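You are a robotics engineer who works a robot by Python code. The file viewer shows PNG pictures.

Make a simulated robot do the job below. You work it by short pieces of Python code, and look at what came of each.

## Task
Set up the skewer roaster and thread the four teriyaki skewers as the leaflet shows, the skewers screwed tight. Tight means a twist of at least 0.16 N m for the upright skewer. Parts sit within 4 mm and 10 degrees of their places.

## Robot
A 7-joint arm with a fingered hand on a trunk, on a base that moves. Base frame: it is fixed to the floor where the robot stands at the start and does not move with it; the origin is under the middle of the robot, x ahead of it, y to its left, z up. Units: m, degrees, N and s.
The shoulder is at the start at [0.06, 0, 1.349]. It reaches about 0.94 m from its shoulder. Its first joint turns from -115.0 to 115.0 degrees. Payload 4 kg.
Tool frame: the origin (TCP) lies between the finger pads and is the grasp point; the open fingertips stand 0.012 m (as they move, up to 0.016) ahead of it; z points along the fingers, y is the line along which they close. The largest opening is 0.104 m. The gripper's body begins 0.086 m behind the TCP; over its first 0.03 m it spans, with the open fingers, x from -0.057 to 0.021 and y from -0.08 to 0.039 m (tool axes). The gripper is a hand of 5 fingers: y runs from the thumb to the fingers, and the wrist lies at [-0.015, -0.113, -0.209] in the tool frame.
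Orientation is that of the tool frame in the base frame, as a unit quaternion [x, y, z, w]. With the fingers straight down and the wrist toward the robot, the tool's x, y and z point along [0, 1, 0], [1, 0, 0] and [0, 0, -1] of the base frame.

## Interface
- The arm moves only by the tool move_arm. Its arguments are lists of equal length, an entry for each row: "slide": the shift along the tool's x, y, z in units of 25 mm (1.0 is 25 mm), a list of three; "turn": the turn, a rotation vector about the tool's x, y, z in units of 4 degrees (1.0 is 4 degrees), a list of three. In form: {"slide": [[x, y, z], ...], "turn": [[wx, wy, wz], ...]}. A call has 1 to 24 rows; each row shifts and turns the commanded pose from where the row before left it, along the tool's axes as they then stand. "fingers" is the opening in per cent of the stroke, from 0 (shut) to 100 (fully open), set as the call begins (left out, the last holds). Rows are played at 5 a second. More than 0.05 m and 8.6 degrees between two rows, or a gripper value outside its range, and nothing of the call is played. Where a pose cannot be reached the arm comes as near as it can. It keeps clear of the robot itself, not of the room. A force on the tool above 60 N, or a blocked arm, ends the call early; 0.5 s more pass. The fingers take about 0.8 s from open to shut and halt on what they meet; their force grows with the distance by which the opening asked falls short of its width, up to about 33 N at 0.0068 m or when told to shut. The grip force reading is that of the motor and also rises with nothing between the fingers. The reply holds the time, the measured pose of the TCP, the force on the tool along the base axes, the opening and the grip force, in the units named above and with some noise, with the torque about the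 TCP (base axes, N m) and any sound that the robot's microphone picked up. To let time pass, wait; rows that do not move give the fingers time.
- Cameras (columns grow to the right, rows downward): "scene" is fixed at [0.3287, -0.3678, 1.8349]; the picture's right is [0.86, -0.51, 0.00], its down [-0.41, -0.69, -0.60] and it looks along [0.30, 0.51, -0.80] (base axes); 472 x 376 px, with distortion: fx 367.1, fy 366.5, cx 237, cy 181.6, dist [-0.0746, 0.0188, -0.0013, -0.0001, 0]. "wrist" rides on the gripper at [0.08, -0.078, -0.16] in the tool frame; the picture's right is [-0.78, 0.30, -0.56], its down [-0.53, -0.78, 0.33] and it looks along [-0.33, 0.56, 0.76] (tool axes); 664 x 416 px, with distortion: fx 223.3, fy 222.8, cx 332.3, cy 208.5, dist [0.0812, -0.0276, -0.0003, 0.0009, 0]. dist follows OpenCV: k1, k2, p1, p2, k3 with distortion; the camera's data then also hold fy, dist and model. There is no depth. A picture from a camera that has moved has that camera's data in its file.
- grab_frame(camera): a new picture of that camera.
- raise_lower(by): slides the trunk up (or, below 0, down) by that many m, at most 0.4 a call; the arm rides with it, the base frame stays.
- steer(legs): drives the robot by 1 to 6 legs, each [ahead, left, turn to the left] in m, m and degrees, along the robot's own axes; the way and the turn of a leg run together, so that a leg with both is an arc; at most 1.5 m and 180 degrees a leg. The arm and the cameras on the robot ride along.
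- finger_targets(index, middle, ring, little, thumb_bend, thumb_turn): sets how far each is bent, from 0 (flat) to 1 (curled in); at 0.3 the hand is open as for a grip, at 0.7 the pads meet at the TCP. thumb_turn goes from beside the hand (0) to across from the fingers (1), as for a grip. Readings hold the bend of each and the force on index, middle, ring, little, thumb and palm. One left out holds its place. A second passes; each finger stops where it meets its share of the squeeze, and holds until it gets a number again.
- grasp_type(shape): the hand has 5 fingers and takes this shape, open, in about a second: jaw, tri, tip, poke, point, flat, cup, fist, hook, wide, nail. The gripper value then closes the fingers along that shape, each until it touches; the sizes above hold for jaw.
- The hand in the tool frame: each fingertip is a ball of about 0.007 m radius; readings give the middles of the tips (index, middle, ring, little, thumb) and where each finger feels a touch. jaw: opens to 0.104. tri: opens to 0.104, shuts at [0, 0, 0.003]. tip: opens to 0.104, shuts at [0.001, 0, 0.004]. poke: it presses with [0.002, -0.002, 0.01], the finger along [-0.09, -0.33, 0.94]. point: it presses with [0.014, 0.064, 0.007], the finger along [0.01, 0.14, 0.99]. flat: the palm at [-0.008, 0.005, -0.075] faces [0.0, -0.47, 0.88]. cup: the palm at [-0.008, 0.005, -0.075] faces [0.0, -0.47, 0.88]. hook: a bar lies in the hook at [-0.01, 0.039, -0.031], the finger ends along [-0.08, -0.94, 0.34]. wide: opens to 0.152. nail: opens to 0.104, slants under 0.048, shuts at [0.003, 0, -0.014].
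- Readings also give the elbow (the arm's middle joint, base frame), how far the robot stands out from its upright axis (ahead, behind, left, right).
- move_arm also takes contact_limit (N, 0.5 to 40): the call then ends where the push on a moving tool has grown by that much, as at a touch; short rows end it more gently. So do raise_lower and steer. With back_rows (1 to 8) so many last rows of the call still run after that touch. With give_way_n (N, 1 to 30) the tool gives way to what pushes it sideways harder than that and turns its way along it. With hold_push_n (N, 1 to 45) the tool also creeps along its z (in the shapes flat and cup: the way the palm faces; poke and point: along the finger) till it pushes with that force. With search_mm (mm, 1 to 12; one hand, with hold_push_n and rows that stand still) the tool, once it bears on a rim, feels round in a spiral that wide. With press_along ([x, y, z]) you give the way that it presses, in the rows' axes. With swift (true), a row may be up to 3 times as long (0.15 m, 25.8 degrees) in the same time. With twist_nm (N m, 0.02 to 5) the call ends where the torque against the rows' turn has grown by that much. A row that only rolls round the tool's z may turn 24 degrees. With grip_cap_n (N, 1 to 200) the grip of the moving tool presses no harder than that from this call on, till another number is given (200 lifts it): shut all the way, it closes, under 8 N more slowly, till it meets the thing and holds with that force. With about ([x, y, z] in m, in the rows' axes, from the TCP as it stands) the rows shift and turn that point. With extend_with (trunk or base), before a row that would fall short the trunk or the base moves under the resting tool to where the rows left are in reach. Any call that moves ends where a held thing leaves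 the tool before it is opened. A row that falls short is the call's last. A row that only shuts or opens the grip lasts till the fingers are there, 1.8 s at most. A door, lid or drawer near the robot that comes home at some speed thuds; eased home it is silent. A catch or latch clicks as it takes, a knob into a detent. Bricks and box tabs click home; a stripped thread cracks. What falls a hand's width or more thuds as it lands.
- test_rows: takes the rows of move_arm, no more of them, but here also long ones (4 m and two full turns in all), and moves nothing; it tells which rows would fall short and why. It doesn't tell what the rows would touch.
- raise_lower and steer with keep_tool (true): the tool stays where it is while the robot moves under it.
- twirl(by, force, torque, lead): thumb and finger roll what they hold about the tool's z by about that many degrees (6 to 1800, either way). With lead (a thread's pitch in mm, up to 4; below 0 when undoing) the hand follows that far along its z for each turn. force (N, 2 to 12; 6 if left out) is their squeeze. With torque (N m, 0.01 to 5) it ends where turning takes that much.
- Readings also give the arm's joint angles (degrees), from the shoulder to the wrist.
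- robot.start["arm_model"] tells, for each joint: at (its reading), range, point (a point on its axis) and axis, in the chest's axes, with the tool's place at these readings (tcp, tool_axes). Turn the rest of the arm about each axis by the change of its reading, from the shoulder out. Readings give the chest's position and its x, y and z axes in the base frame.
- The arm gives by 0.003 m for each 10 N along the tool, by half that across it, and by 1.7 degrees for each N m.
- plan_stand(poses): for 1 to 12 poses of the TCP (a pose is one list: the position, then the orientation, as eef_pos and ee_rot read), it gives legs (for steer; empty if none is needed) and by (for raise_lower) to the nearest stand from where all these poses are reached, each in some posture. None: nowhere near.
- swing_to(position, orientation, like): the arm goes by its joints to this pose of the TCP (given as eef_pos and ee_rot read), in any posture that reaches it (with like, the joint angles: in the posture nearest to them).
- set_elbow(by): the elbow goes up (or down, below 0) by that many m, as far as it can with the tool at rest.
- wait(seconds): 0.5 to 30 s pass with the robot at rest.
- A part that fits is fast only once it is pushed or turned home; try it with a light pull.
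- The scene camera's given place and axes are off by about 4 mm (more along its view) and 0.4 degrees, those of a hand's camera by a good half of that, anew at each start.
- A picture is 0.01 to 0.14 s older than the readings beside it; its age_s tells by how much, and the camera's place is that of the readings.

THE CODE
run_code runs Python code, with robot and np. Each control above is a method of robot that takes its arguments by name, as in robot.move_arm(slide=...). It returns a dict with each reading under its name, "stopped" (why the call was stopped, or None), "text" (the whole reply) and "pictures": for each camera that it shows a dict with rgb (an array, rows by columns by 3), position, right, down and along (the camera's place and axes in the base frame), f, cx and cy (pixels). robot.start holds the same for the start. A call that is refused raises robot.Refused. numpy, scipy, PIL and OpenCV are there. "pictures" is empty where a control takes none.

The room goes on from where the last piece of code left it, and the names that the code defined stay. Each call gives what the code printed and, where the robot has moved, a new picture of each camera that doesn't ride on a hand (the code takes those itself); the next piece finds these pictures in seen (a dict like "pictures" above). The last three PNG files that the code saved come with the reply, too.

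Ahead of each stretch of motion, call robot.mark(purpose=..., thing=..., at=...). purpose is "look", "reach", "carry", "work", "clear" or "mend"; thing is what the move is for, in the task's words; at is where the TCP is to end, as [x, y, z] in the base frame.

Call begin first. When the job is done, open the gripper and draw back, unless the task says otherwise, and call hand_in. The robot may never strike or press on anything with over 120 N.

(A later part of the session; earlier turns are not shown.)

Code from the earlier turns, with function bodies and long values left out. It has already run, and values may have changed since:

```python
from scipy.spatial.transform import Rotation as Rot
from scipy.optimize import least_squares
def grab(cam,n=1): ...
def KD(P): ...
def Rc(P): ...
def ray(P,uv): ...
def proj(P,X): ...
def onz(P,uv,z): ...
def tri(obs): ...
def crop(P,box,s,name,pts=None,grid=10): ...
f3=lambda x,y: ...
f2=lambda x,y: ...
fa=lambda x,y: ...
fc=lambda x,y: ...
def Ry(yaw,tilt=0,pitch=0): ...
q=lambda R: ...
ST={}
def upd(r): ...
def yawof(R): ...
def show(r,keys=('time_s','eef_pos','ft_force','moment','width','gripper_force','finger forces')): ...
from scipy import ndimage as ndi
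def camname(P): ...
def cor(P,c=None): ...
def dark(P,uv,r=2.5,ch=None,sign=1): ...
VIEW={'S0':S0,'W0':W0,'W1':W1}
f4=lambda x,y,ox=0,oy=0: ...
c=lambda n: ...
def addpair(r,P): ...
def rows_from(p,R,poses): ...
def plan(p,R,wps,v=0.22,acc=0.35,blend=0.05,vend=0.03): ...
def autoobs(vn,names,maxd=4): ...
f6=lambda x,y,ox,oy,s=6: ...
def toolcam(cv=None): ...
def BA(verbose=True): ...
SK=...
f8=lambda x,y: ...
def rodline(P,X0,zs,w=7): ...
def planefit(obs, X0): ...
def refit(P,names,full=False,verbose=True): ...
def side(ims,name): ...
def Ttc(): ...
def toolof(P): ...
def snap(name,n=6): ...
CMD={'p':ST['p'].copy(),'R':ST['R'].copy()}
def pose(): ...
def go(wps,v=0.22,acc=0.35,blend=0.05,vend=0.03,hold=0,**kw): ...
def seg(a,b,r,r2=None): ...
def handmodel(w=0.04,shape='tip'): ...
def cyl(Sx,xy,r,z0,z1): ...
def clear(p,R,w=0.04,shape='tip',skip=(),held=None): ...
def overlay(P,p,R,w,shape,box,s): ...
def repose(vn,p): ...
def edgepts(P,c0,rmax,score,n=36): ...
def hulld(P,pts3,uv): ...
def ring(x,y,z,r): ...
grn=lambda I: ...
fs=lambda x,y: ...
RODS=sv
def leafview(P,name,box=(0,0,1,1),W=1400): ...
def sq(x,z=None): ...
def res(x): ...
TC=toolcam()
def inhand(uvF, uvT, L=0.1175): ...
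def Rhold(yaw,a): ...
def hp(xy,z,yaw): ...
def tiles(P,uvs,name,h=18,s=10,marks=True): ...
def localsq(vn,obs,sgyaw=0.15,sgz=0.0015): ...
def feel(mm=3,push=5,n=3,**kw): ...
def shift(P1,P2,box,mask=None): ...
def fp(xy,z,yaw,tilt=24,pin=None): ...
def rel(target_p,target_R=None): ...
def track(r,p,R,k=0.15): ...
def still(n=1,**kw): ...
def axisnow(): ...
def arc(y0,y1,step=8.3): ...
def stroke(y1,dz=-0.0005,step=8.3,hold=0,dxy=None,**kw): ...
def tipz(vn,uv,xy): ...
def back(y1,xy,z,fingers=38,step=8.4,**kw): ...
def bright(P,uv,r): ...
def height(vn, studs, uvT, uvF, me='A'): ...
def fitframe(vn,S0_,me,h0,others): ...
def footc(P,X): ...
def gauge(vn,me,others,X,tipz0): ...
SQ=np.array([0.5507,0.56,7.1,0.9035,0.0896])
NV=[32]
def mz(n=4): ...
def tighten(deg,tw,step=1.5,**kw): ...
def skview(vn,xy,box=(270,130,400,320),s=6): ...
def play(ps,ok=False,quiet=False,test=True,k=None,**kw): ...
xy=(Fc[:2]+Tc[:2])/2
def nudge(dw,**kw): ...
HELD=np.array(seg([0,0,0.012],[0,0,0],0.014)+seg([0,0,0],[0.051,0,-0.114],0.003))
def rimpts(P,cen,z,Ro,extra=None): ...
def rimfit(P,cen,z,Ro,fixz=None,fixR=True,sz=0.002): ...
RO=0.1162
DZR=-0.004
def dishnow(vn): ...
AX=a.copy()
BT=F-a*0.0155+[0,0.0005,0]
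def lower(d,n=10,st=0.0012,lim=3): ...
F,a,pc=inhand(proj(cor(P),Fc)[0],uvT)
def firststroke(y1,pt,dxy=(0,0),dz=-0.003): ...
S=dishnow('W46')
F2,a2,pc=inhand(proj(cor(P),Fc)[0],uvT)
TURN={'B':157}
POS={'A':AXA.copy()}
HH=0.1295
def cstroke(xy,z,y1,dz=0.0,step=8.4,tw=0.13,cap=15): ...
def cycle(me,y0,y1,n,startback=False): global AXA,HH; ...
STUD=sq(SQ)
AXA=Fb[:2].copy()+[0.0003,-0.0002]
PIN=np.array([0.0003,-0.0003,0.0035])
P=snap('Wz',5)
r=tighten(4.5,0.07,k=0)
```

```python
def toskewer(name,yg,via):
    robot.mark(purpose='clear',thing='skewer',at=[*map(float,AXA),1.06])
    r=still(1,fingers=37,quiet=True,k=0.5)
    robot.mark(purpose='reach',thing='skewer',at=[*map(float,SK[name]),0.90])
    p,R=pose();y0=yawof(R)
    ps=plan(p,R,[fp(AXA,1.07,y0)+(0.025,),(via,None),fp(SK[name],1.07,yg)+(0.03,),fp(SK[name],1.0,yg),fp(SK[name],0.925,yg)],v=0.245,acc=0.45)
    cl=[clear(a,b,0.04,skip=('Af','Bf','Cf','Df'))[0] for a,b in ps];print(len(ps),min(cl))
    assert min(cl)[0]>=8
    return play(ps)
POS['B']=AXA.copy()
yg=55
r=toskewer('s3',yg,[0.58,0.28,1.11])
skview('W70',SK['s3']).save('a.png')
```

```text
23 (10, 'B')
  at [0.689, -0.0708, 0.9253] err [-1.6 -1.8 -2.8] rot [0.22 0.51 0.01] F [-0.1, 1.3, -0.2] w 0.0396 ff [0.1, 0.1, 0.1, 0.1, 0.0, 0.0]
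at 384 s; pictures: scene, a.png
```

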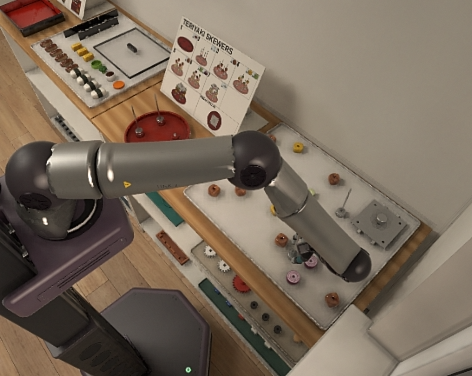

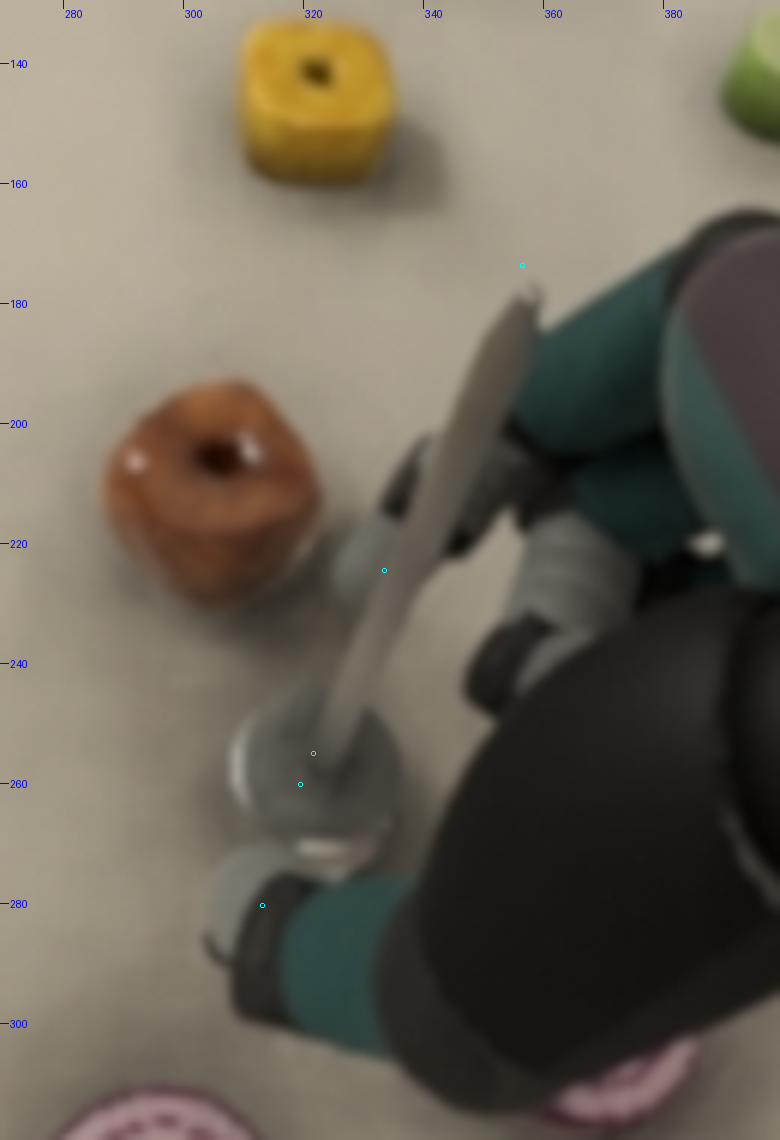

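```python
def graspfoot(vn,uvF,uvT,yg):
    global xy
    Fc=onz(c(vn),uvF,0.904);Tc=onz(c(vn),uvT,1.0215);xy=(Fc[:2]+Tc[:2])/2;print(Fc,Tc)
    r=go([fp(xy,0.8985,yg)],v=0.05,acc=0.12,vend=0.015,fingers=35,test=False,k=0.4)
    off=ST['R'].T@(np.r_[xy-(ST['p']+ST['R']@PIN)[:2],0]);print('off',off)
    if abs(off[0])>0.0014:
        nudge(0.8*np.r_[xy-(ST['p']+ST['R']@PIN)[:2],0]);off=ST['R'].T@(np.r_[xy-(ST['p']+ST['R']@PIN)[:2],0]);print('off',off)
    a=skview(vn+'b',xy,s=5)
    assert abs(off[0])<0.002
    r=still(1,fingers=0,grip_cap_n=15);print(r['fingertips'],r.get('touch'))
    side([a,skview(vn+'c',xy,s=5)],'a.png')
graspfoot('W70',f6(318,770,270,130),f6(530,290,270,130),yg)
```

```text
[ 0.6889 -0.0712  0.904 ] [ 0.6888 -0.0709  1.0215]
  at [0.6895, -0.0704, 0.9011] err [-0.9  1.4 -0.5] rot [ 0.26 -0.12 -0.04] F [0.0, 0.7, 0.4] w 0.0353 ff [0.0, 0.0, 0.1, 0.0, 0.1, 0.0]  
off [-0.0014 -0.0006 -0.0006]
  at [0.6914, -0.0715, 0.9014] err [0.6 0.9 0. ] rot [-0.17  0.03  0.04] F [0.1, 0.2, -1.2] w 0.0353 ff [0.1, 0.1, 0.1, 0.1, 0.0, 0.0]  
off [ 0.0006 -0.0008  0.0003]
  at [0.6915, -0.0717, 0.9018] err [0.6 0.5 0.4] rot [-0.14  0.03  0.04] F [0.15, 0.25, 0.63] w 0.0197 ff [12.4, 0.0, 0.0, 0.1, 12.3, 0.0]  
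[[0.0007, 0.0173, 0.0042], [-0.008, -0.0039, -0.0527], [-0.0239, -0.0076, -0.0612], [-0.0344, -0.0086, -0.0678], [0.0005, -0.0186, 0.0025]] [[0.0, 0.0132, 0.0048], None, None, None, [-0.0002, -0.0137, 0.0041]]
at 388 s; pictures: scene, a.png
```

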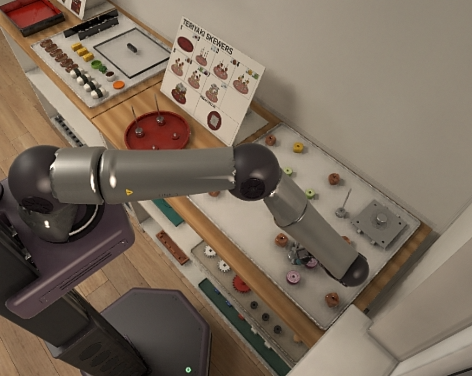

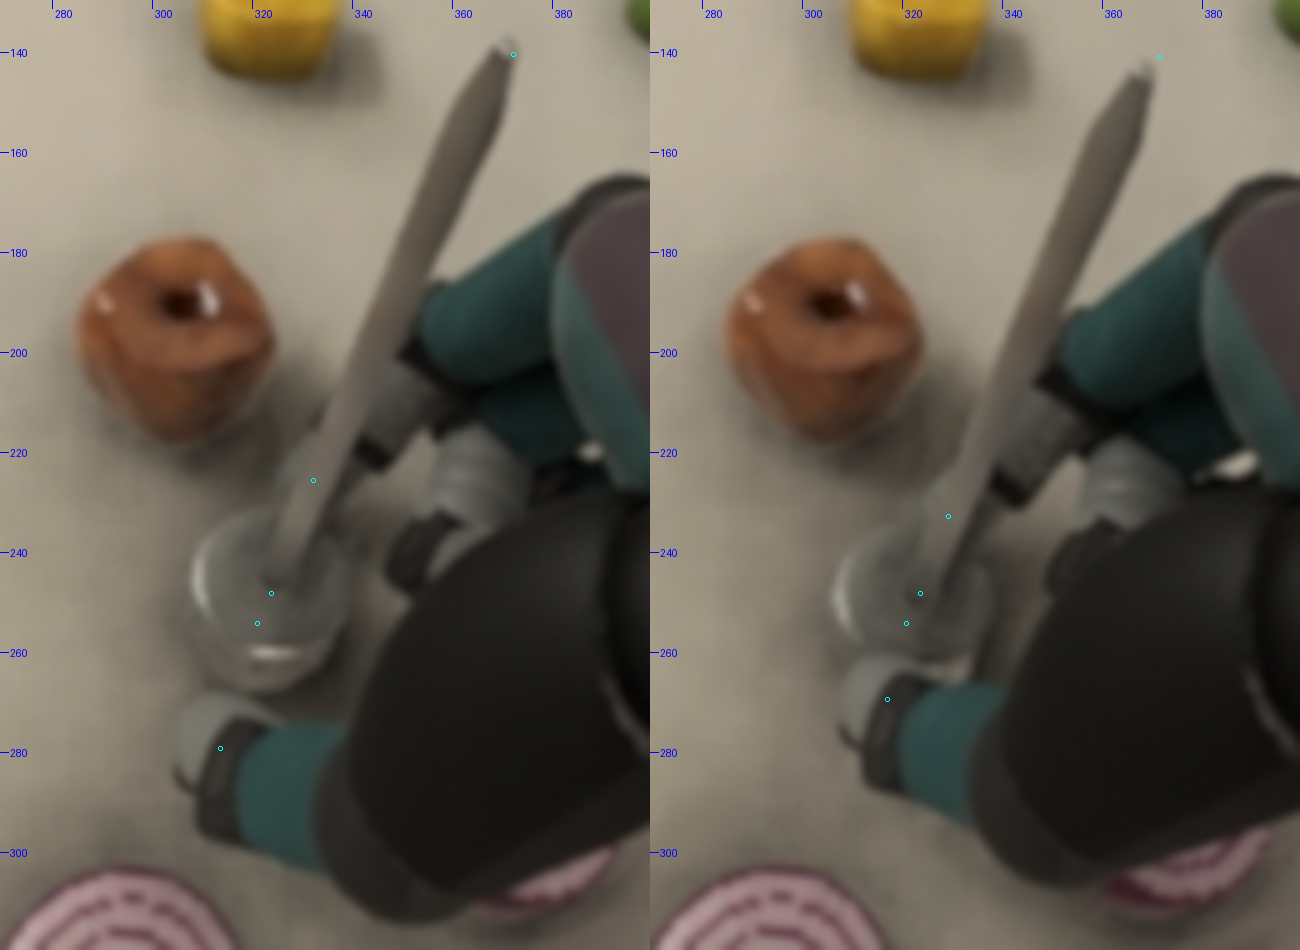

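```python
del RODS['s3']
def carry_skewer(me,yaw,via):
    robot.mark(purpose='carry',thing='skewer',at=[*map(float,STUD[me][:2]),0.915])
    p,R=pose();Bq=STUD[me][:2];pin=np.array([0.001,-0.001,0.0035])
    ps=plan(p,R,[(p+[0,0,0.075],R)]+[(v_,None) for v_ in via]+[fp(Bq+[0,-0.005],0.975,yaw,pin=pin)+(0.035,),fp(Bq,0.9225,yaw,pin=pin)],blend=0.06,v=0.24,acc=0.35,vend=0.02)
    cl=[clear(a,b,0.028,held=HELD)[0] for a,b in ps];print(len(ps),min(cl))
    assert min(cl)[0]>=8
    r=play(ps);print(r['fingertips'],r.get('touch'),r['elbow'])
def seefoot(vn,me):
    global F,a,pc,S,AX,BT
    P=snap(vn,8);p,R=toolof(P);S=dishnow(vn)
    a0=np.array([np.sin(np.radians(24)),0,-np.cos(np.radians(24))]);F0=np.array([0.003,-0.001,-0.002])
    Fc=footc(P,p+R@F0)[0]
    uv0=proj(TC,R.T@(Fc-p)+a0*0.1175)[0];u,v=uv0.astype(int);g=ndi.gaussian_filter(P['rgb'][...,2].astype(float),1)-ndi.gaussian_filter(P['rgb'][...,2].astype(float),3)
    sub=g[v-16:v+17,u-22:u+23];k=np.unravel_index(sub.argmax(),sub.shape);uvT=bright(P,np.array([u-22+k[1],v-16+k[0]],float),2.5)
    F,a,pc=inhand(proj(cor(P),Fc)[0],uvT);AX=a.copy();BT=F-a*0.0155+[0,0.0005,0]
    print('F',F,'a',a,'world axis',R@a,'bottom',p+R@BT,'stud',S[me])
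    crop(P,(100,100,440,416),4,'a.png',proj(cor(P),list(S.values())+[p+R@(BT+AX*h) for h in (0,0.0155,0.133)]),grid=20)
carry_skewer('C',112,[[0.58,0.22,1.0]])
seefoot('W71','C')
```

```text
18 (14, 'c6')
  at [0.6014, 0.5204, 0.9244] err [ 1.7  0.3 -0.9] rot [-0.27 -0.2  -0.14] F [0.3, 0.0, -1.5] w 0.0199 ff [13.6, 0.0, 0.1, 0.0, 13.6, 0.1]  
[[0.0011, 0.0158, 0.0049], [-0.008, -0.0021, -0.0588], [-0.0251, -0.0028, -0.0657], [-0.0371, -0.0053, -0.0708], [0.0004, -0.0186, 0.0031]] [[0.0003, 0.0119, 0.0043], None, None, None, [0.0012, -0.0137, 0.0045]] [0.5203, 0.3157, 1.3547]
   dish [0.5462 0.5521 0.9002] 13 0.13
F [ 0.0042 -0.0025 -0.0008] a [ 0.432  -0.0074 -0.9019] world axis [-0.0259 -0.014   0.9996] bottom [0.5992 0.5175 0.9114] stud [0.5984 0.5161 0.9042]
at 393 s; pictures: scene, a.png
```

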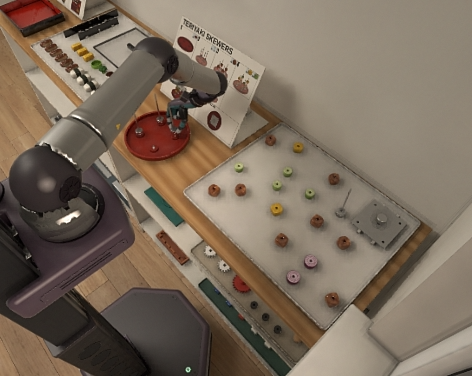

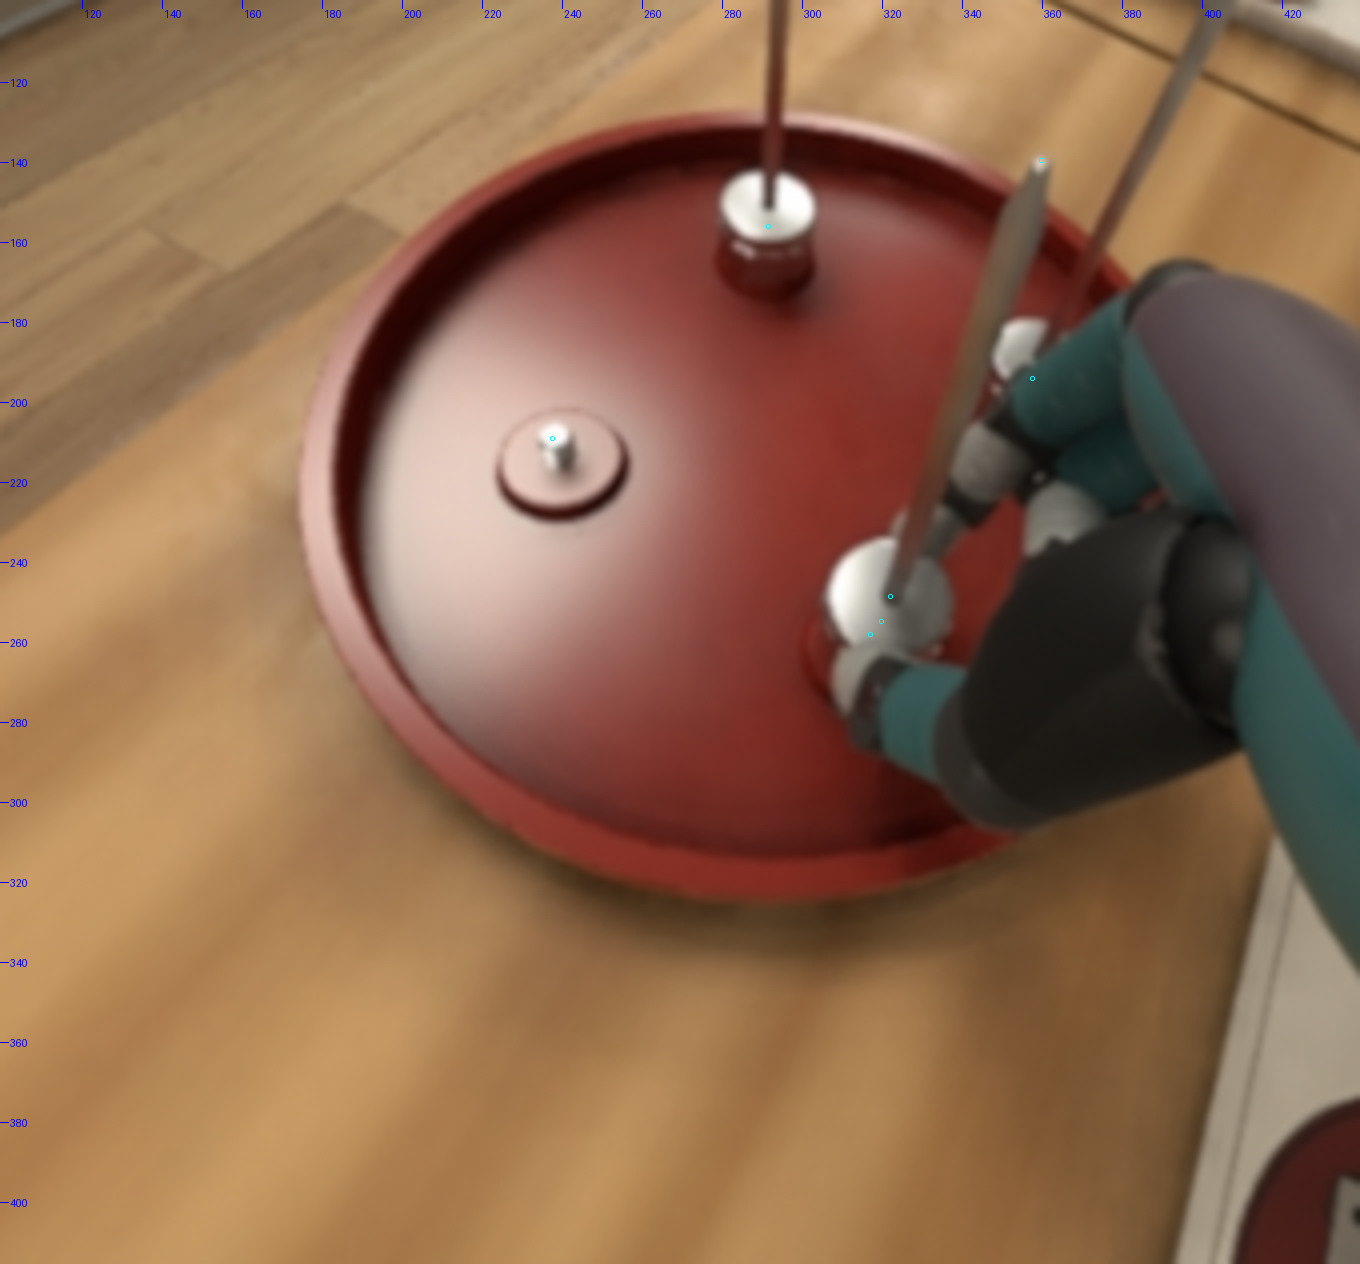

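```python
def localsq2(vn,obs,sgyaw=0.5,sgz=0.0012):
    def res(x):
        S=sq(np.r_[x,SQ[4]]);return np.concatenate([(proj(c(vn),S[n]+[0,0,h])[0]-np.array(uv))/.35 for n,h,uv in obs]+[[(x[2]-SQ[2])/sgyaw,(x[3]-SQ[3])/sgz]])
    s=least_squares(res,SQ[:4],x_scale=[.001,.001,1,.001]);print(s.x,s.fun.round(1));return sq(np.r_[s.x,SQ[4]]),s.x
S,x=localsq2('W71',[('D',0,f4(555,436,100,100)),('B',0.0075,f4(768,206,100,100))]);print(S['C'])
def settle(me,S,lim=3.5):
    p,R=ST['p'],ST['R'];yaw=yawof(R);R1=Rhold(yaw,AX)
    p0,R0=pose();R1c=R1@R.T@R0
    p1=np.array([*S[me][:2],S[me][2]+0.002])-R1@BT+(p0-p)
    ps=[(p0+(p1-p0)*[1,1,0.4],R1c),(p1,R1c)]+[(p1-[0,0,0.0012*i],R1c) for i in range(1,8)]
    r=play(ps,ok=True,contact_limit=lim,test=False)
    print('bottom',ST['p']+ST['R']@BT,'stud',S[me]);return r
r=settle('C',S)
seefoot('W72','C')
```

```text
[ 0.5454  0.5533 10.7942  0.9033] [-0.3 -0.2  0.4  0.2  0.8 -0.1]
[0.5978 0.5177 0.9033]
  at [0.6007, 0.5209, 0.9146] err [0.9 0.1 4.4] rot [ 0.04 -0.25 -0.05] F [1.9, -2.3, 0.8] w 0.0195 ff [12.5, 0.1, 0.1, 0.0, 15.3, 0.0] stopped in row 7: the force on the tool changed by as much as was asked; the commanded pose now lies on the row's line, as far along as the tool got 
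bottom [0.5982 0.5178 0.9016] stud [0.5978 0.5177 0.9033]
   dish [0.5452 0.5538 0.8979] 15 0.05
F [ 0.0044 -0.0027 -0.0006] a [ 0.4259 -0.0256 -0.9044] world axis [ 0.0083 -0.0164  0.9998] bottom [0.598  0.5177 0.9016] stud [0.5973 0.5178 0.9019]
at 395 s; pictures: scene, a.png
```

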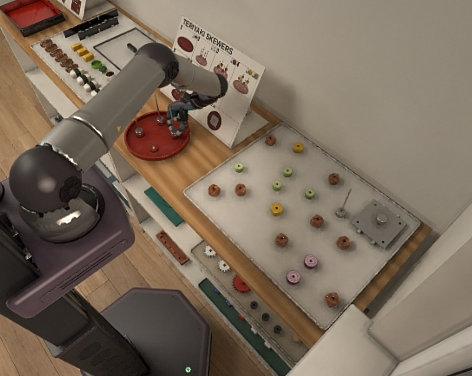

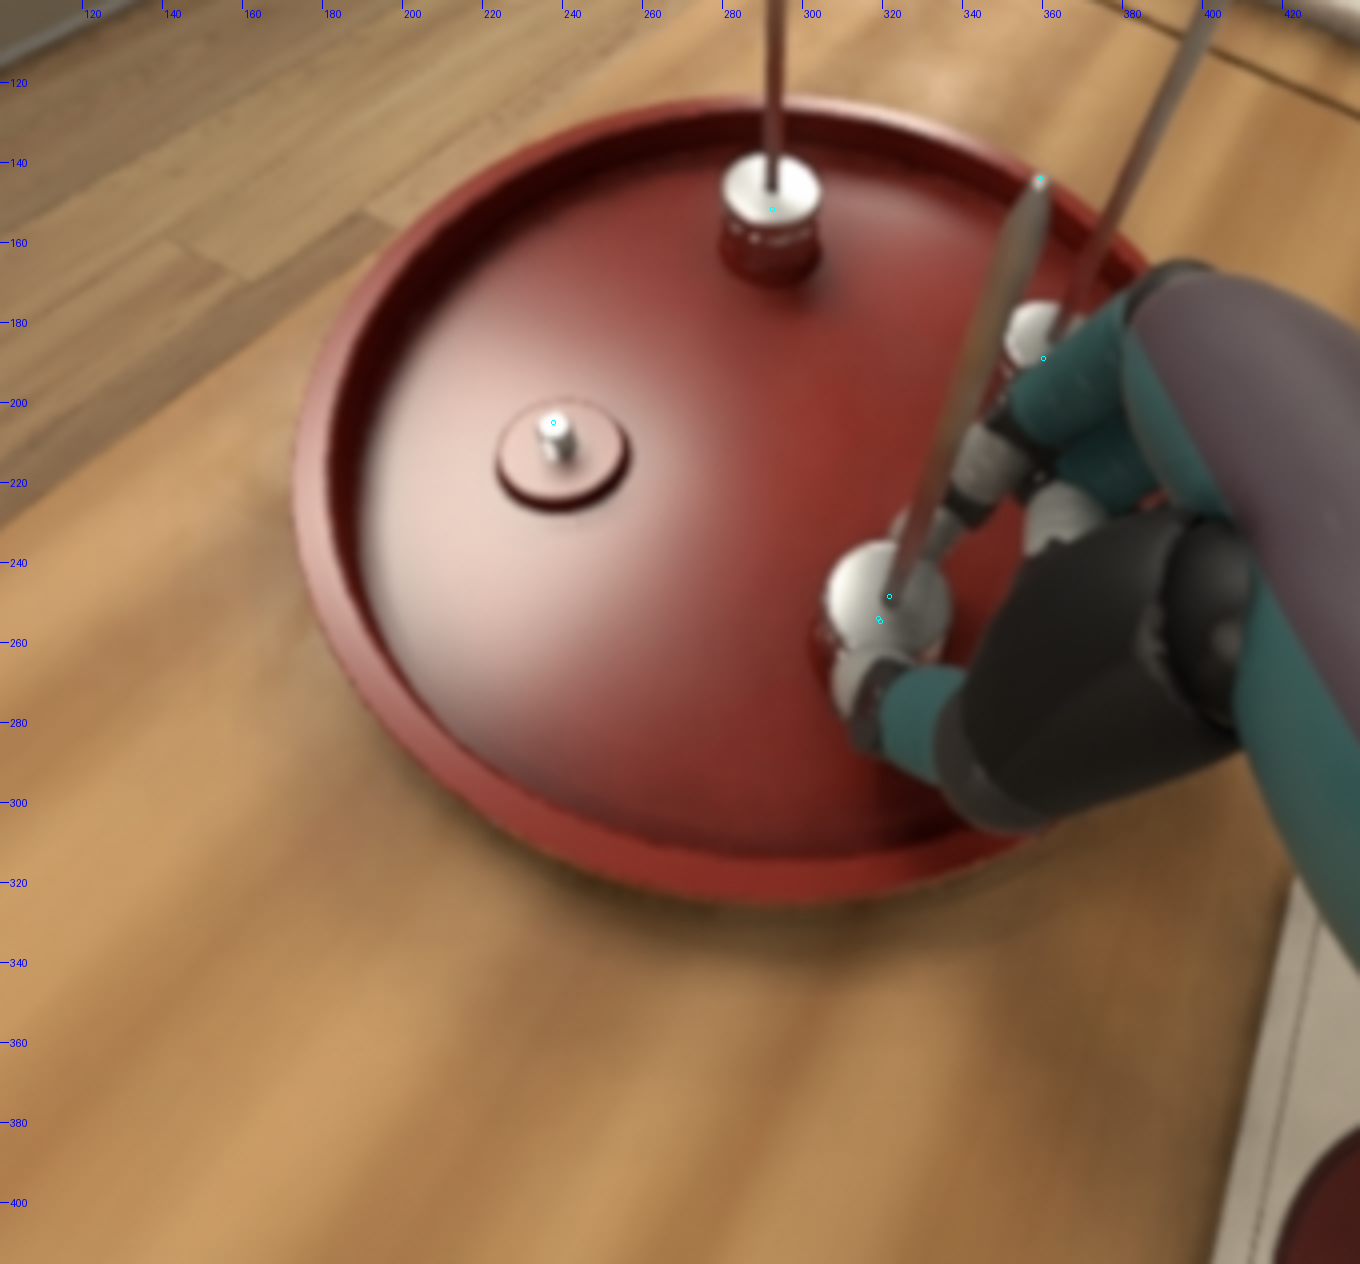

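```python
robot.mark(purpose='work',thing='skewer',at=[0.598,0.518,0.91])
SQ[:3]=[0.5454,0.5535,10.7];STUD=sq(SQ)
def firststroke(y1,pt,dxy=(0,0),dz=-0.0015):
    p,R=pose();y0=yawof(R);cen=p+R@pt;ys=arc(y0,y1,8.4);d=np.array([dxy[0],dxy[1],dz])
    ps=[(p+d,R)]
    for i,y in enumerate(ys):
        Rn=Rot.from_euler('z',y-y0,degrees=True).as_matrix()@R
        ps.append((cen+d+[0,0,-0.0005*(i+1)/len(ys)]-Rn@pt,Rn))
    cl=[clear(a_,b_,0.028,skip=(ME,ME+'f'))[0] for a_,b_ in ps];print(min(cl));assert min(cl)[0]>=8
    r=play(ps,ok=True,twist_nm=0.13,k=0);print(r['moment'],r['fingertips'][0],r['fingertips'][4]);return r
ME='C'
r=firststroke(-50,F-a*0.006,(0.0004,-0.0005))
if not r['stopped']:
    p,R=pose();r=play([(p+[0,0,0.0035],R)]*3,test=False,ok=True,k=0)
P=snap('W73',5);crop(P,(130,100,440,400),3,'a.png',grid=20)
```

```text
(28, 'B')
  at [0.5929, 0.513, 0.9154] err [-4.5  0.8  2.8] rot [0.04 0.26 0.42] F [-1.1, 0.7, 6.5] w 0.0179 ff [13.4, 0.0, 0.0, 0.0, 14.3, 0.0]  
[-0.06, -0.05, 0.03] [0.0001, 0.0149, 0.0041] [0.0005, -0.018, 0.0033]
  at [0.5921, 0.5122, 0.9163] err [-0.8 -0.8 -2.6] rot [-0.04  0.25 -0.23] F [-0.94, 2.18, 2.08] w 0.0179 ff [11.2, 0.0, 0.1, 0.0, 13.2, 0.0]
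at 400 s; pictures: scene, a.png
```

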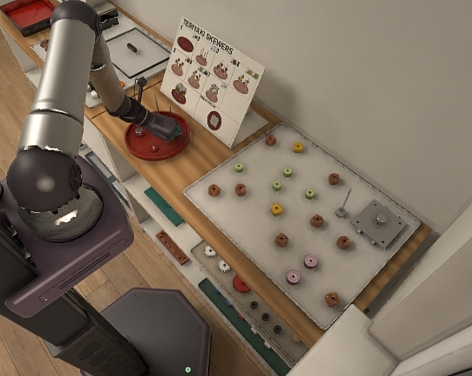

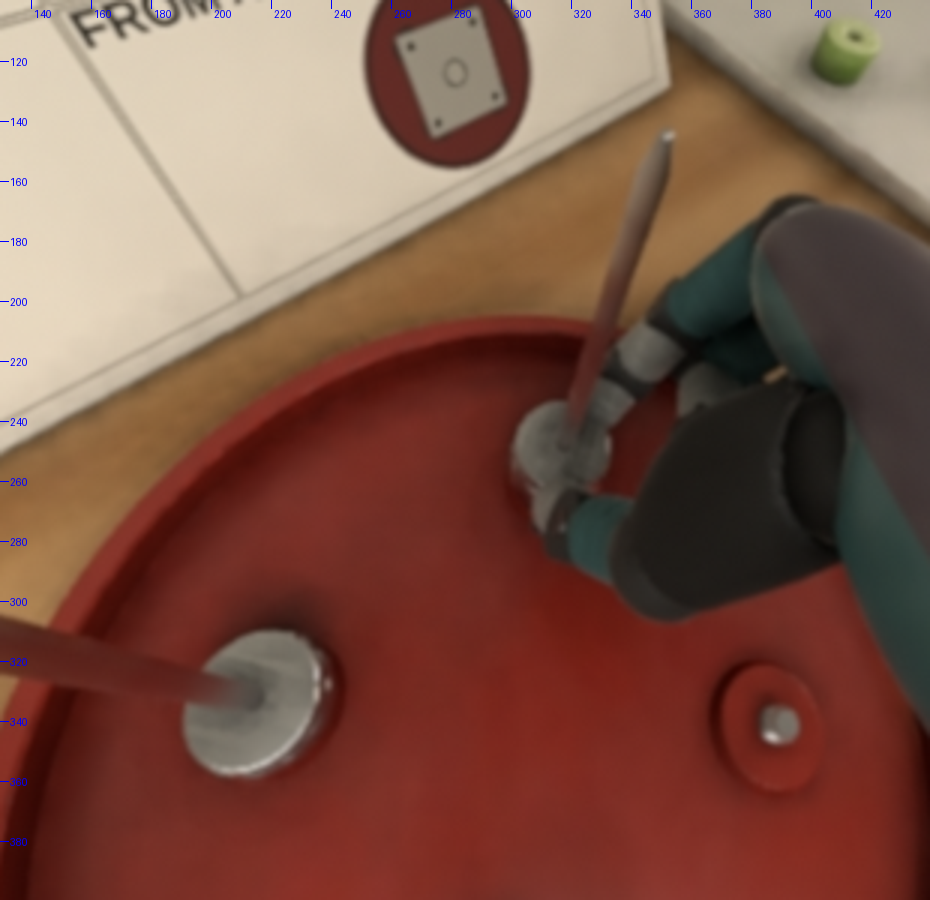

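```python
P=VIEW['W73'];f3o=lambda x,y,ox,oy:f6(x,y,ox,oy,3)
S,x=localsq2('W73',[('D',0,f3o(783,723,130,100)),('A',0.0075,f3o(252,697,130,100))]);print(S['C'],dishnow('W73')['C'])
uvT=bright(P,f3o(667,136,130,100),2.5)
Fc=footc(P,onz(c('W73'),f3o(562,447,130,100),0.9155))[0];print('foot',Fc,'tip',onz(c('W73'),uvT,S['C'][2]+0.1295),tipz('W73',uvT,S['C'][:2]))
print(ST['r']['text'])
```

```text
[ 0.5447  0.5545 10.6546  0.9037] [-0.  -0.   0.   0.  -0.1  0.1]
   dish [0.5442 0.554  0.8997] 36 0.07
[0.597  0.5187 0.9037] [0.5965 0.5183 0.9037]
foot [0.5969 0.5181 0.9155] tip [0.5962 0.5181 1.0332] (np.float64(1.0330999999999975), np.float64(2.35594474845128))
time_s: 400.1
eef_pos: [0.5921, 0.5122, 0.9163]
ee_rot: [0.917, 0.334, 0.201, -0.08]
ft_force: [-1.5, 2.0, 1.4]
mean force: [-0.94, 2.18, 2.08]
moment: [-0.02, -0.01, 0.02]
width: 0.0179
gripper_force: 15.1
shape: tip
bend: [0.63, 1.0, 1.0, 1.0, 0.62, 1.0]
finger forces: [11.2, 0.0, 0.1, 0.0, 13.2, 0.0]
fingertips: [[0.0001, 0.0149, 0.0041], [-0.008, -0.0021, -0.0588], [-0.0251, -0.0028, -0.0657], [-0.0371, -0.0053, -0.0708], [0.0005, -0.018, 0.0033]]
touch: [[0.0011, 0.011, 0.0056], -, -, -, [0.0009, -0.0129, 0.0045]]
joint angles: [-48.9, 75.5, 3.2, 83.6, 102.3, -46.8, 8.8]
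elbow: [0.3988, 0.4084, 1.4277]
joints allow a turn about the tool's z of: [250.0, -230.0]
trunk travel left (down, up): [-0.92, 0.07]
robot x, y, heading: [0.1746, 0.0999, 11.9]
stands out: [0.514, 0.276, 0.429, 0.276]
chest position: [0.1759, 0.1056, 1.341]
chest axes: [[0.9783, 0.207, -0.0012], [-0.207, 0.9783, -0.0024], [0.0007, 0.0026, 1.0]]
at 400 s; pictures: none, as the robot has not moved
```

```python
def cycle(me,y0,y1,n,startback=False,grip=0.0085):
    global AXA,HH
    sink=0.00125*abs(y1-y0)/360
    for i in range(n):
        zp=0.9035+HH-0.1175-grip
        if not(startback and i==0):
            r=cstroke(AXA,zp,y1,dz=-sink,cap=14)
            print('     end err',((ST['p']-CMD['p'])*1000).round(1),'chest z',r['chest position'][2])
            TURN[me]=TURN.get(me,0)+y0-yawof(ST['R'])
            if r['stopped'] or r['width']<0.012: return r
            HH-=sink;zp-=sink
        r=back(y0,AXA,zp,quiet=True,k=0.6)
        vn='W%d'%NV[0];NV[0]+=1;snap(vn,5)
        x,n_,e_=rimfit(VIEW[vn],SQ[:2],SQ[3]+DZR,RO,sz=0.0007)
        Fc=footc(VIEW[vn],[*AXA,x[2]-DZR+HH-0.1175])[0]
        e=(ST['p']-CMD['p'])/0.4;m=Fc[:2];print('   axis',m,'err',(e*1000).round(1),'dish',x[:3],'HH %.4f'%HH,'turned',round(TURN.get(me,0)))
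        if np.linalg.norm(m-AXA)>0.004: raise RuntimeError('axis moved')
        AXA=AXA+0.4*(m-AXA);SQ[:2]+=0.3*(x[:2]-SQ[:2])
        off=ST['R'].T@(np.r_[Fc[:2]-(ST['p']+ST['R']@PIN)[:2],0])
        if abs(off[0])>0.0025: print('   nudge',off);nudge(0.7*np.r_[Fc[:2]-(ST['p']+ST['R']@PIN)[:2],0],quiet=True)
    return r
TURN['C']=162;NV[0]=80;AXA=np.array([0.597,0.5182]);HH=0.1293;SQ[:3]=[0.5447,0.5542,10.65];STUD=sq(SQ)
CMD['p']=CMD['p']+[-0.0004,-0.0004,-0.001]
r=cycle('C',114,-50,3,startback=True)
crop(VIEW['W%d'%(NV[0]-1)],(130,100,440,400),3,'a.png',grid=20)
```

```text
axis [0.5983 0.5171] err [ 2.2 -1.7 -0.5] dish [0.5459 0.5527 0.8994] HH 0.1293 turned 162
  stroke to -50 [0.5967, 0.5171, 0.909] F [0.3, -0.3, 0.8] M [-0.05, 0.0, 0.04] tips [-0.0004, 0.017, 0.0043] [0.001, -0.019, 0.0035] w 0.0229  
     end err [ 0.3  0.7 -0. ] chest z 1.3416
   axis [0.5986 0.5175] err [1.3 0.9 0.9] dish [0.5459 0.553  0.8993] HH 0.1287 turned 326
  stroke to -50 [0.5966, 0.518, 0.9093] F [1.2, -2.8, -0.4] M [-0.06, -0.01, 0.02] tips [-0.0002, 0.0174, 0.0039] [0.0004, -0.0186, 0.0036] w 0.0195  
     end err [-0.2  1.7  0. ] chest z 1.337
   axis [0.598  0.5181] err [-1.8  1.5  2.9] dish [0.5455 0.5536 0.8997] HH 0.1282 turned 490
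at 428 s; pictures: scene, a.png
```

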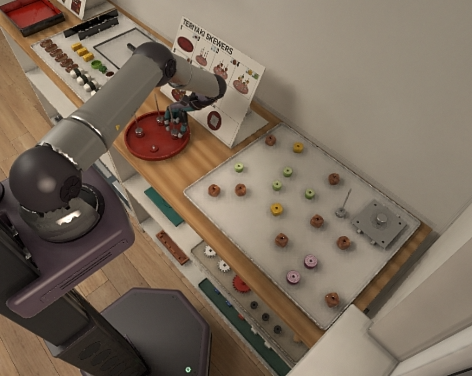

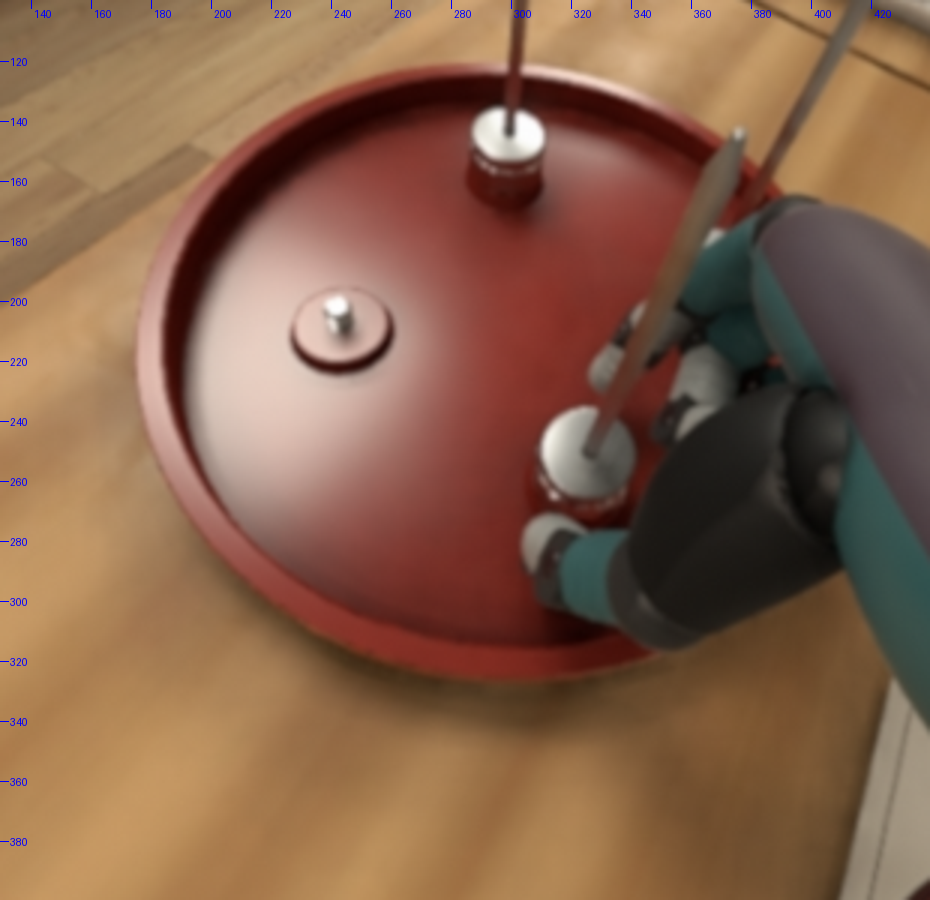

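```python
r=cycle('C',114,-50,7);print(TURN)
P=snap('Wx',5);crop(P,(130,100,440,400),3,'a.png',grid=20)
```

```text
stroke to -50 [0.5989, 0.517, 0.9111] F [1.7, -1.6, 0.5] M [0.02, 0.04, 0.02] tips [0.0, 0.0156, 0.0033] [-0.0007, -0.02, 0.003] w 0.0227  
     end err [2.  0.5 1.2] chest z 1.34
   axis [0.598  0.5181] err [0.5 1.1 1.1] dish [0.5455 0.5533 0.8992] HH 0.1276 turned 654
  stroke to -50 [0.597, 0.5162, 0.908] F [1.4, -0.6, 0.8] M [0.01, 0.01, -0.02] tips [0.0005, 0.0174, 0.0042] [-0.0002, -0.0191, 0.0023] w 0.0239  
     end err [ 0.1 -0.4 -0.3] chest z 1.3425
   axis [0.5981 0.5182] err [0.1 1.1 0.3] dish [0.5457 0.5531 0.899 ] HH 0.1270 turned 818
  stroke to -50 [0.5962, 0.5164, 0.9078] F [1.7, -1.3, -0.1] M [-0.02, -0.02, 0.05] tips [-0.0001, 0.0168, 0.0038] [0.0005, -0.0181, 0.0025] w 0.0203  
     end err [-0.7 -0.3  0.6] chest z 1.3393
   axis [0.5965 0.5179] err [-3.   0.7  1.7] dish [0.5447 0.5526 0.8995] HH 0.1265 turned 981
  stroke to -50 [0.5975, 0.5169, 0.9093] F [2.1, -0.7, -0.6] M [-0.03, -0.02, 0.02] tips [-0.0002, 0.0175, 0.004] [-0.0008, -0.0184, 0.002] w 0.0188  
     end err [1.2 0.2 1.8] chest z 1.3449
   axis [0.5961 0.5181] err [-1.8  0.5  1.1] dish [0.5439 0.5531 0.8994] HH 0.1259 turned 1145
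  stroke to -50 [0.5982, 0.5168, 0.9077] F [-1.7, -3.1, 0.8] M [-0.01, 0.02, 0.01] tips [0.0004, 0.017, 0.0039] [0.0003, -0.019, 0.0021] w 0.0212  
     end err [2.4 0.1 1.1] chest z 1.3483
   axis [0.5976 0.5176] err [ 0.8 -0.5  3.2] dish [0.5447 0.5532 0.8993] HH 0.1253 turned 1309
  stroke to -50 [0.5974, 0.5149, 0.9085] F [2.5, -0.6, 5.3] M [-0.08, -0.02, 0.06] tips [0.0002, 0.0162, 0.0039] [0.0005, -0.0198, 0.0017] w 0.0211  
     end err [ 1.3 -1.6  1.3] chest z 1.3474
   axis [0.5987 0.5183] err [1.1 2.4 0.4] dish [0.5469 0.553  0.8991] HH 0.1247 turned 1473
  stroke to 76 [0.5989, 0.5177, 0.9065] F [0.3, 2.3, 0.0] M [0.02, -0.01, 0.18] tips [0.0002, 0.0163, 0.0034] [-0.0027, -0.019, 0.0026] w 0.0241 stopped in row 7: the torque grew by the amount asked; the commanded pose is now the measured one 
     end err [0. 0. 0.] chest z 1.348
{'B': np.float64(1463.5523364114717), 'C': np.float64(1510.819537515303)}
at 500 s; pictures: scene, a.png
```

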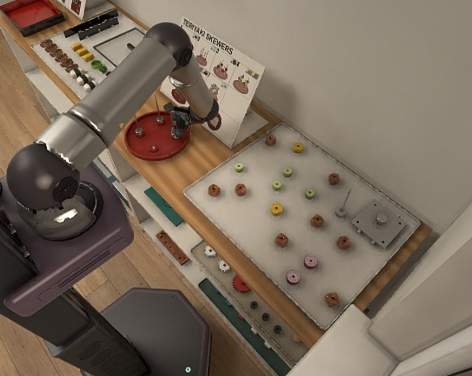

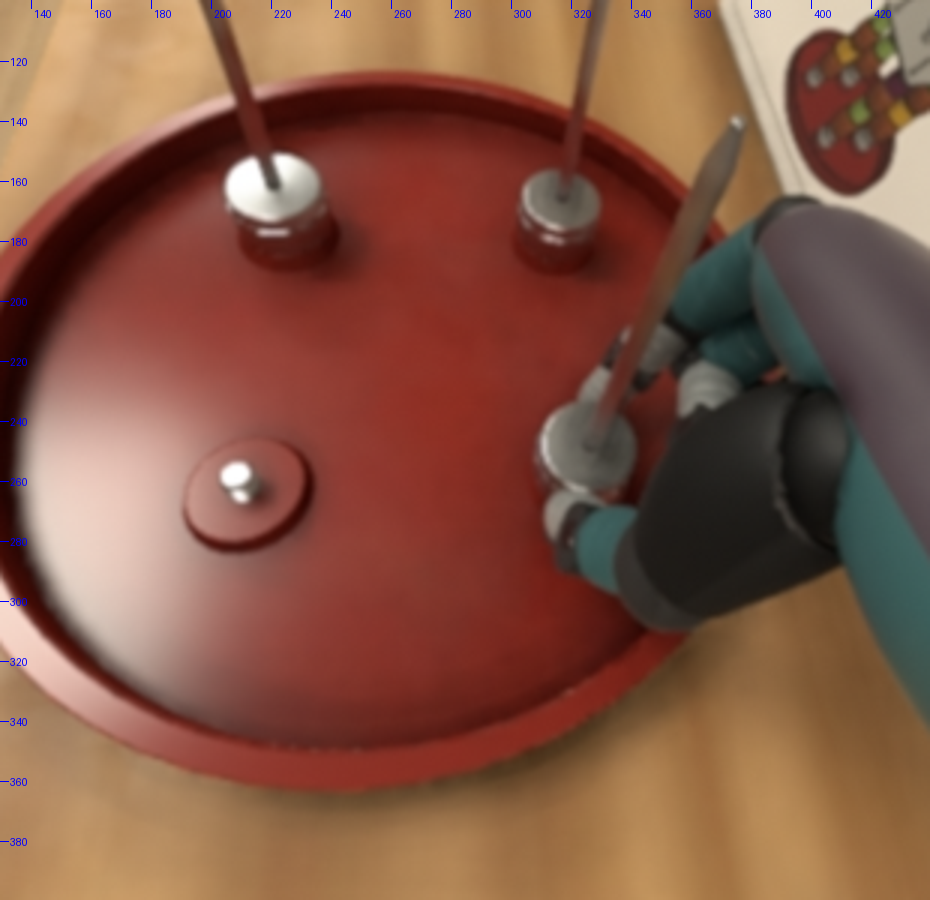

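```python
r=tighten(10.5,0.09,grip_cap_n=16,k=0)
print(r.get('touch'),mz(3))
P=snap('Wx',5);crop(P,(130,100,440,400),3,'a.png',grid=20)
```

```text
tighten to 65.4 [0.6016, 0.5165, 0.9076] F [4.3, 0.6, 0.1] M [0.04, -0.03, 0.14] tips [-0.0003, 0.0177, 0.0032] [-0.002, -0.0184, 0.0022] w 0.0231 None []
[[0.0002, 0.0126, 0.004], None, None, None, [-0.0006, -0.0133, 0.0022]] (array([0.128, 0.119, 0.138]), 0.128)
at 503 s; pictures: scene, a.png
```

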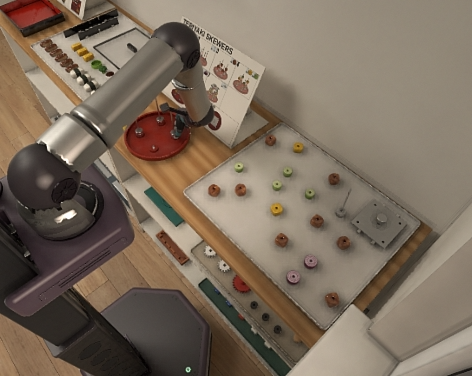

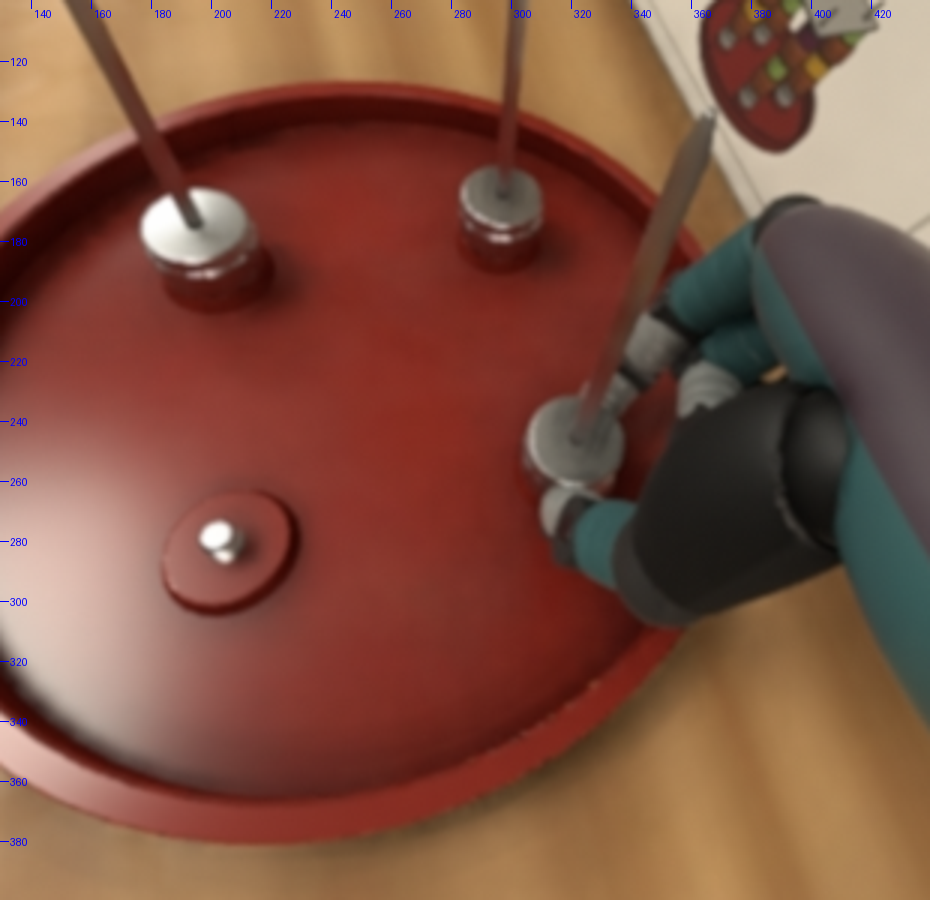

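```python
def regrip(yaw,z=0.9003,cap=17):
    global AXA
    P=snap('Wz',5);x=rimfit(P,SQ[:2],SQ[3]+DZR,RO,sz=.0007)[0];Fb=footc(P,[*AXA,x[2]+0.0115])[0];AXA=0.5*(AXA+Fb[:2])
    p,R=pose()
    r=play([(p,R)]+plan(p,R,[fp(AXA,z,yaw)],v=0.06,acc=0.15,vend=0.015),fingers=36,test=False,k=0.5)
    for i in range(2):
        P=snap('Wz',5);p,R=toolof(P);x=rimfit(P,SQ[:2],SQ[3]+DZR,RO,sz=.0007)[0];Fb=footc(P,[*AXA,x[2]+0.0115])[0]
        d=Fb-(p+R@PIN);t=R.T@np.r_[d[:2],0];print('foot top above pinch',d,'tool',t,x)
        if abs(t[0])<0.0013 and d[2]>0.0085: break
        if i==0: nudge(0.9*np.r_[d[:2],min(0,d[2]-0.0106)])
    r=still(1,fingers=0,grip_cap_n=cap,k=0);print(r['fingertips'][0],r['fingertips'][4],r['touch'])
robot.mark(purpose='mend',thing='skewer',at=[0.599,0.517,0.903])
CMD['p']=0.5*(CMD['p']+ST['p'])
regrip(66)
robot.mark(purpose='work',thing='skewer',at=[0.599,0.517,0.903])
r=tighten(21,0.23,k=0)
print(r.get('touch'),mz(2))
P=snap('Wx',5);crop(P,(130,100,440,400),3,'a.png',grid=20)
```

```text
at [0.5981, 0.5176, 0.9029] err [-1.1  0.3 -0.5] rot [-0.07 -0.24 -0.56] F [-0.3, -0.2, -0.5] w 0.04 ff [0.0, 0.0, 0.0, 0.1, 0.0, 0.1]  
foot top above pinch [ 0.0006 -0.0008  0.0113] tool [-0.0008 -0.0004 -0.0004] [0.5447 0.5532 0.8997 0.1162]
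  at [0.5981, 0.5179, 0.9027] err [-0.5  0.4 -0.4] rot [-0.01 -0.12 -0.17] F [0.0, -0.09, 0.23] w 0.0248 ff [13.5, 0.0, 0.0, 0.0, 13.5, 0.1]  
[-0.0005, 0.0167, 0.0022] [0.0005, -0.0192, 0.0025] [[-0.0006, 0.0135, 0.0041], None, None, None, [0.0005, -0.0132, 0.0036]]
  tighten to 46.7 [0.5984, 0.5172, 0.903] F [0.8, -2.0, 0.0] M [0.02, -0.04, 0.23] tips [0.0009, 0.0173, 0.0042] [0.0005, -0.0192, 0.0025] w 0.0222 stopped in row 14: the torque grew by the amount asked; the commanded pose is now the measured one ['stopped in row 14: the torque grew by the amount asked; the commanded pose is now the measured one']
[[0.0013, 0.0124, 0.0032], None, None, None, [0.0012, -0.0142, 0.004]] (array([0.195, 0.206]), 0.2)
at 513 s; pictures: scene, a.png
```

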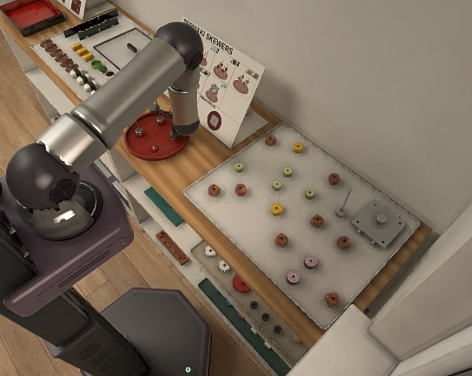

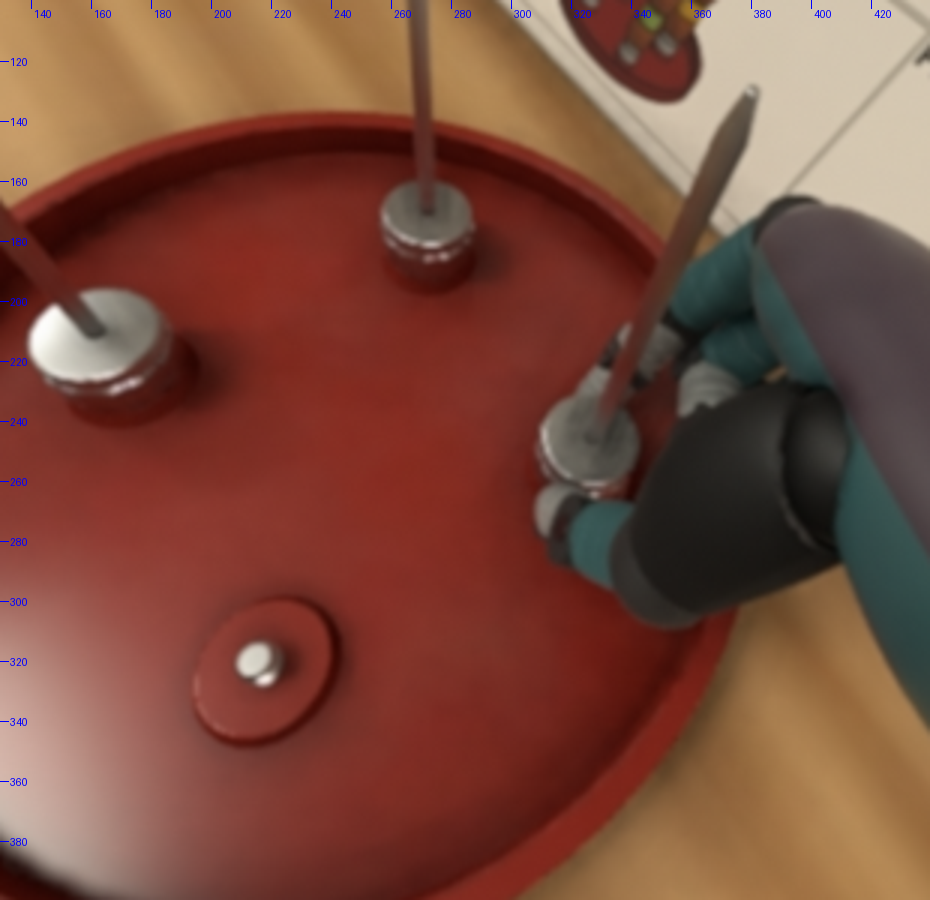

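```python
r=tighten(7.5,0.07,k=0)
print(r.get('touch'),mz(2))
P=snap('Wx',5);print(rimfit(P,SQ[:2],SQ[3]+DZR,RO,sz=.0007))
```

```text
tighten to 39.2 [0.5965, 0.5217, 0.9036] F [-3.4, 6.7, -0.7] M [-0.04, -0.03, 0.05] tips [0.0013, 0.0158, 0.0032] [0.0098, -0.0126, 0.0017] w 0.0189 None []
[[0.0, 0.0124, 0.0031], None, None, None, [0.006, -0.0102, 0.0008]] (array([ 0.004, -0.054]), -0.025)
(array([0.5543, 0.5468, 0.8984, 0.1162]), 59, 0.11828791321370768)
at 516 s; pictures: scene
```

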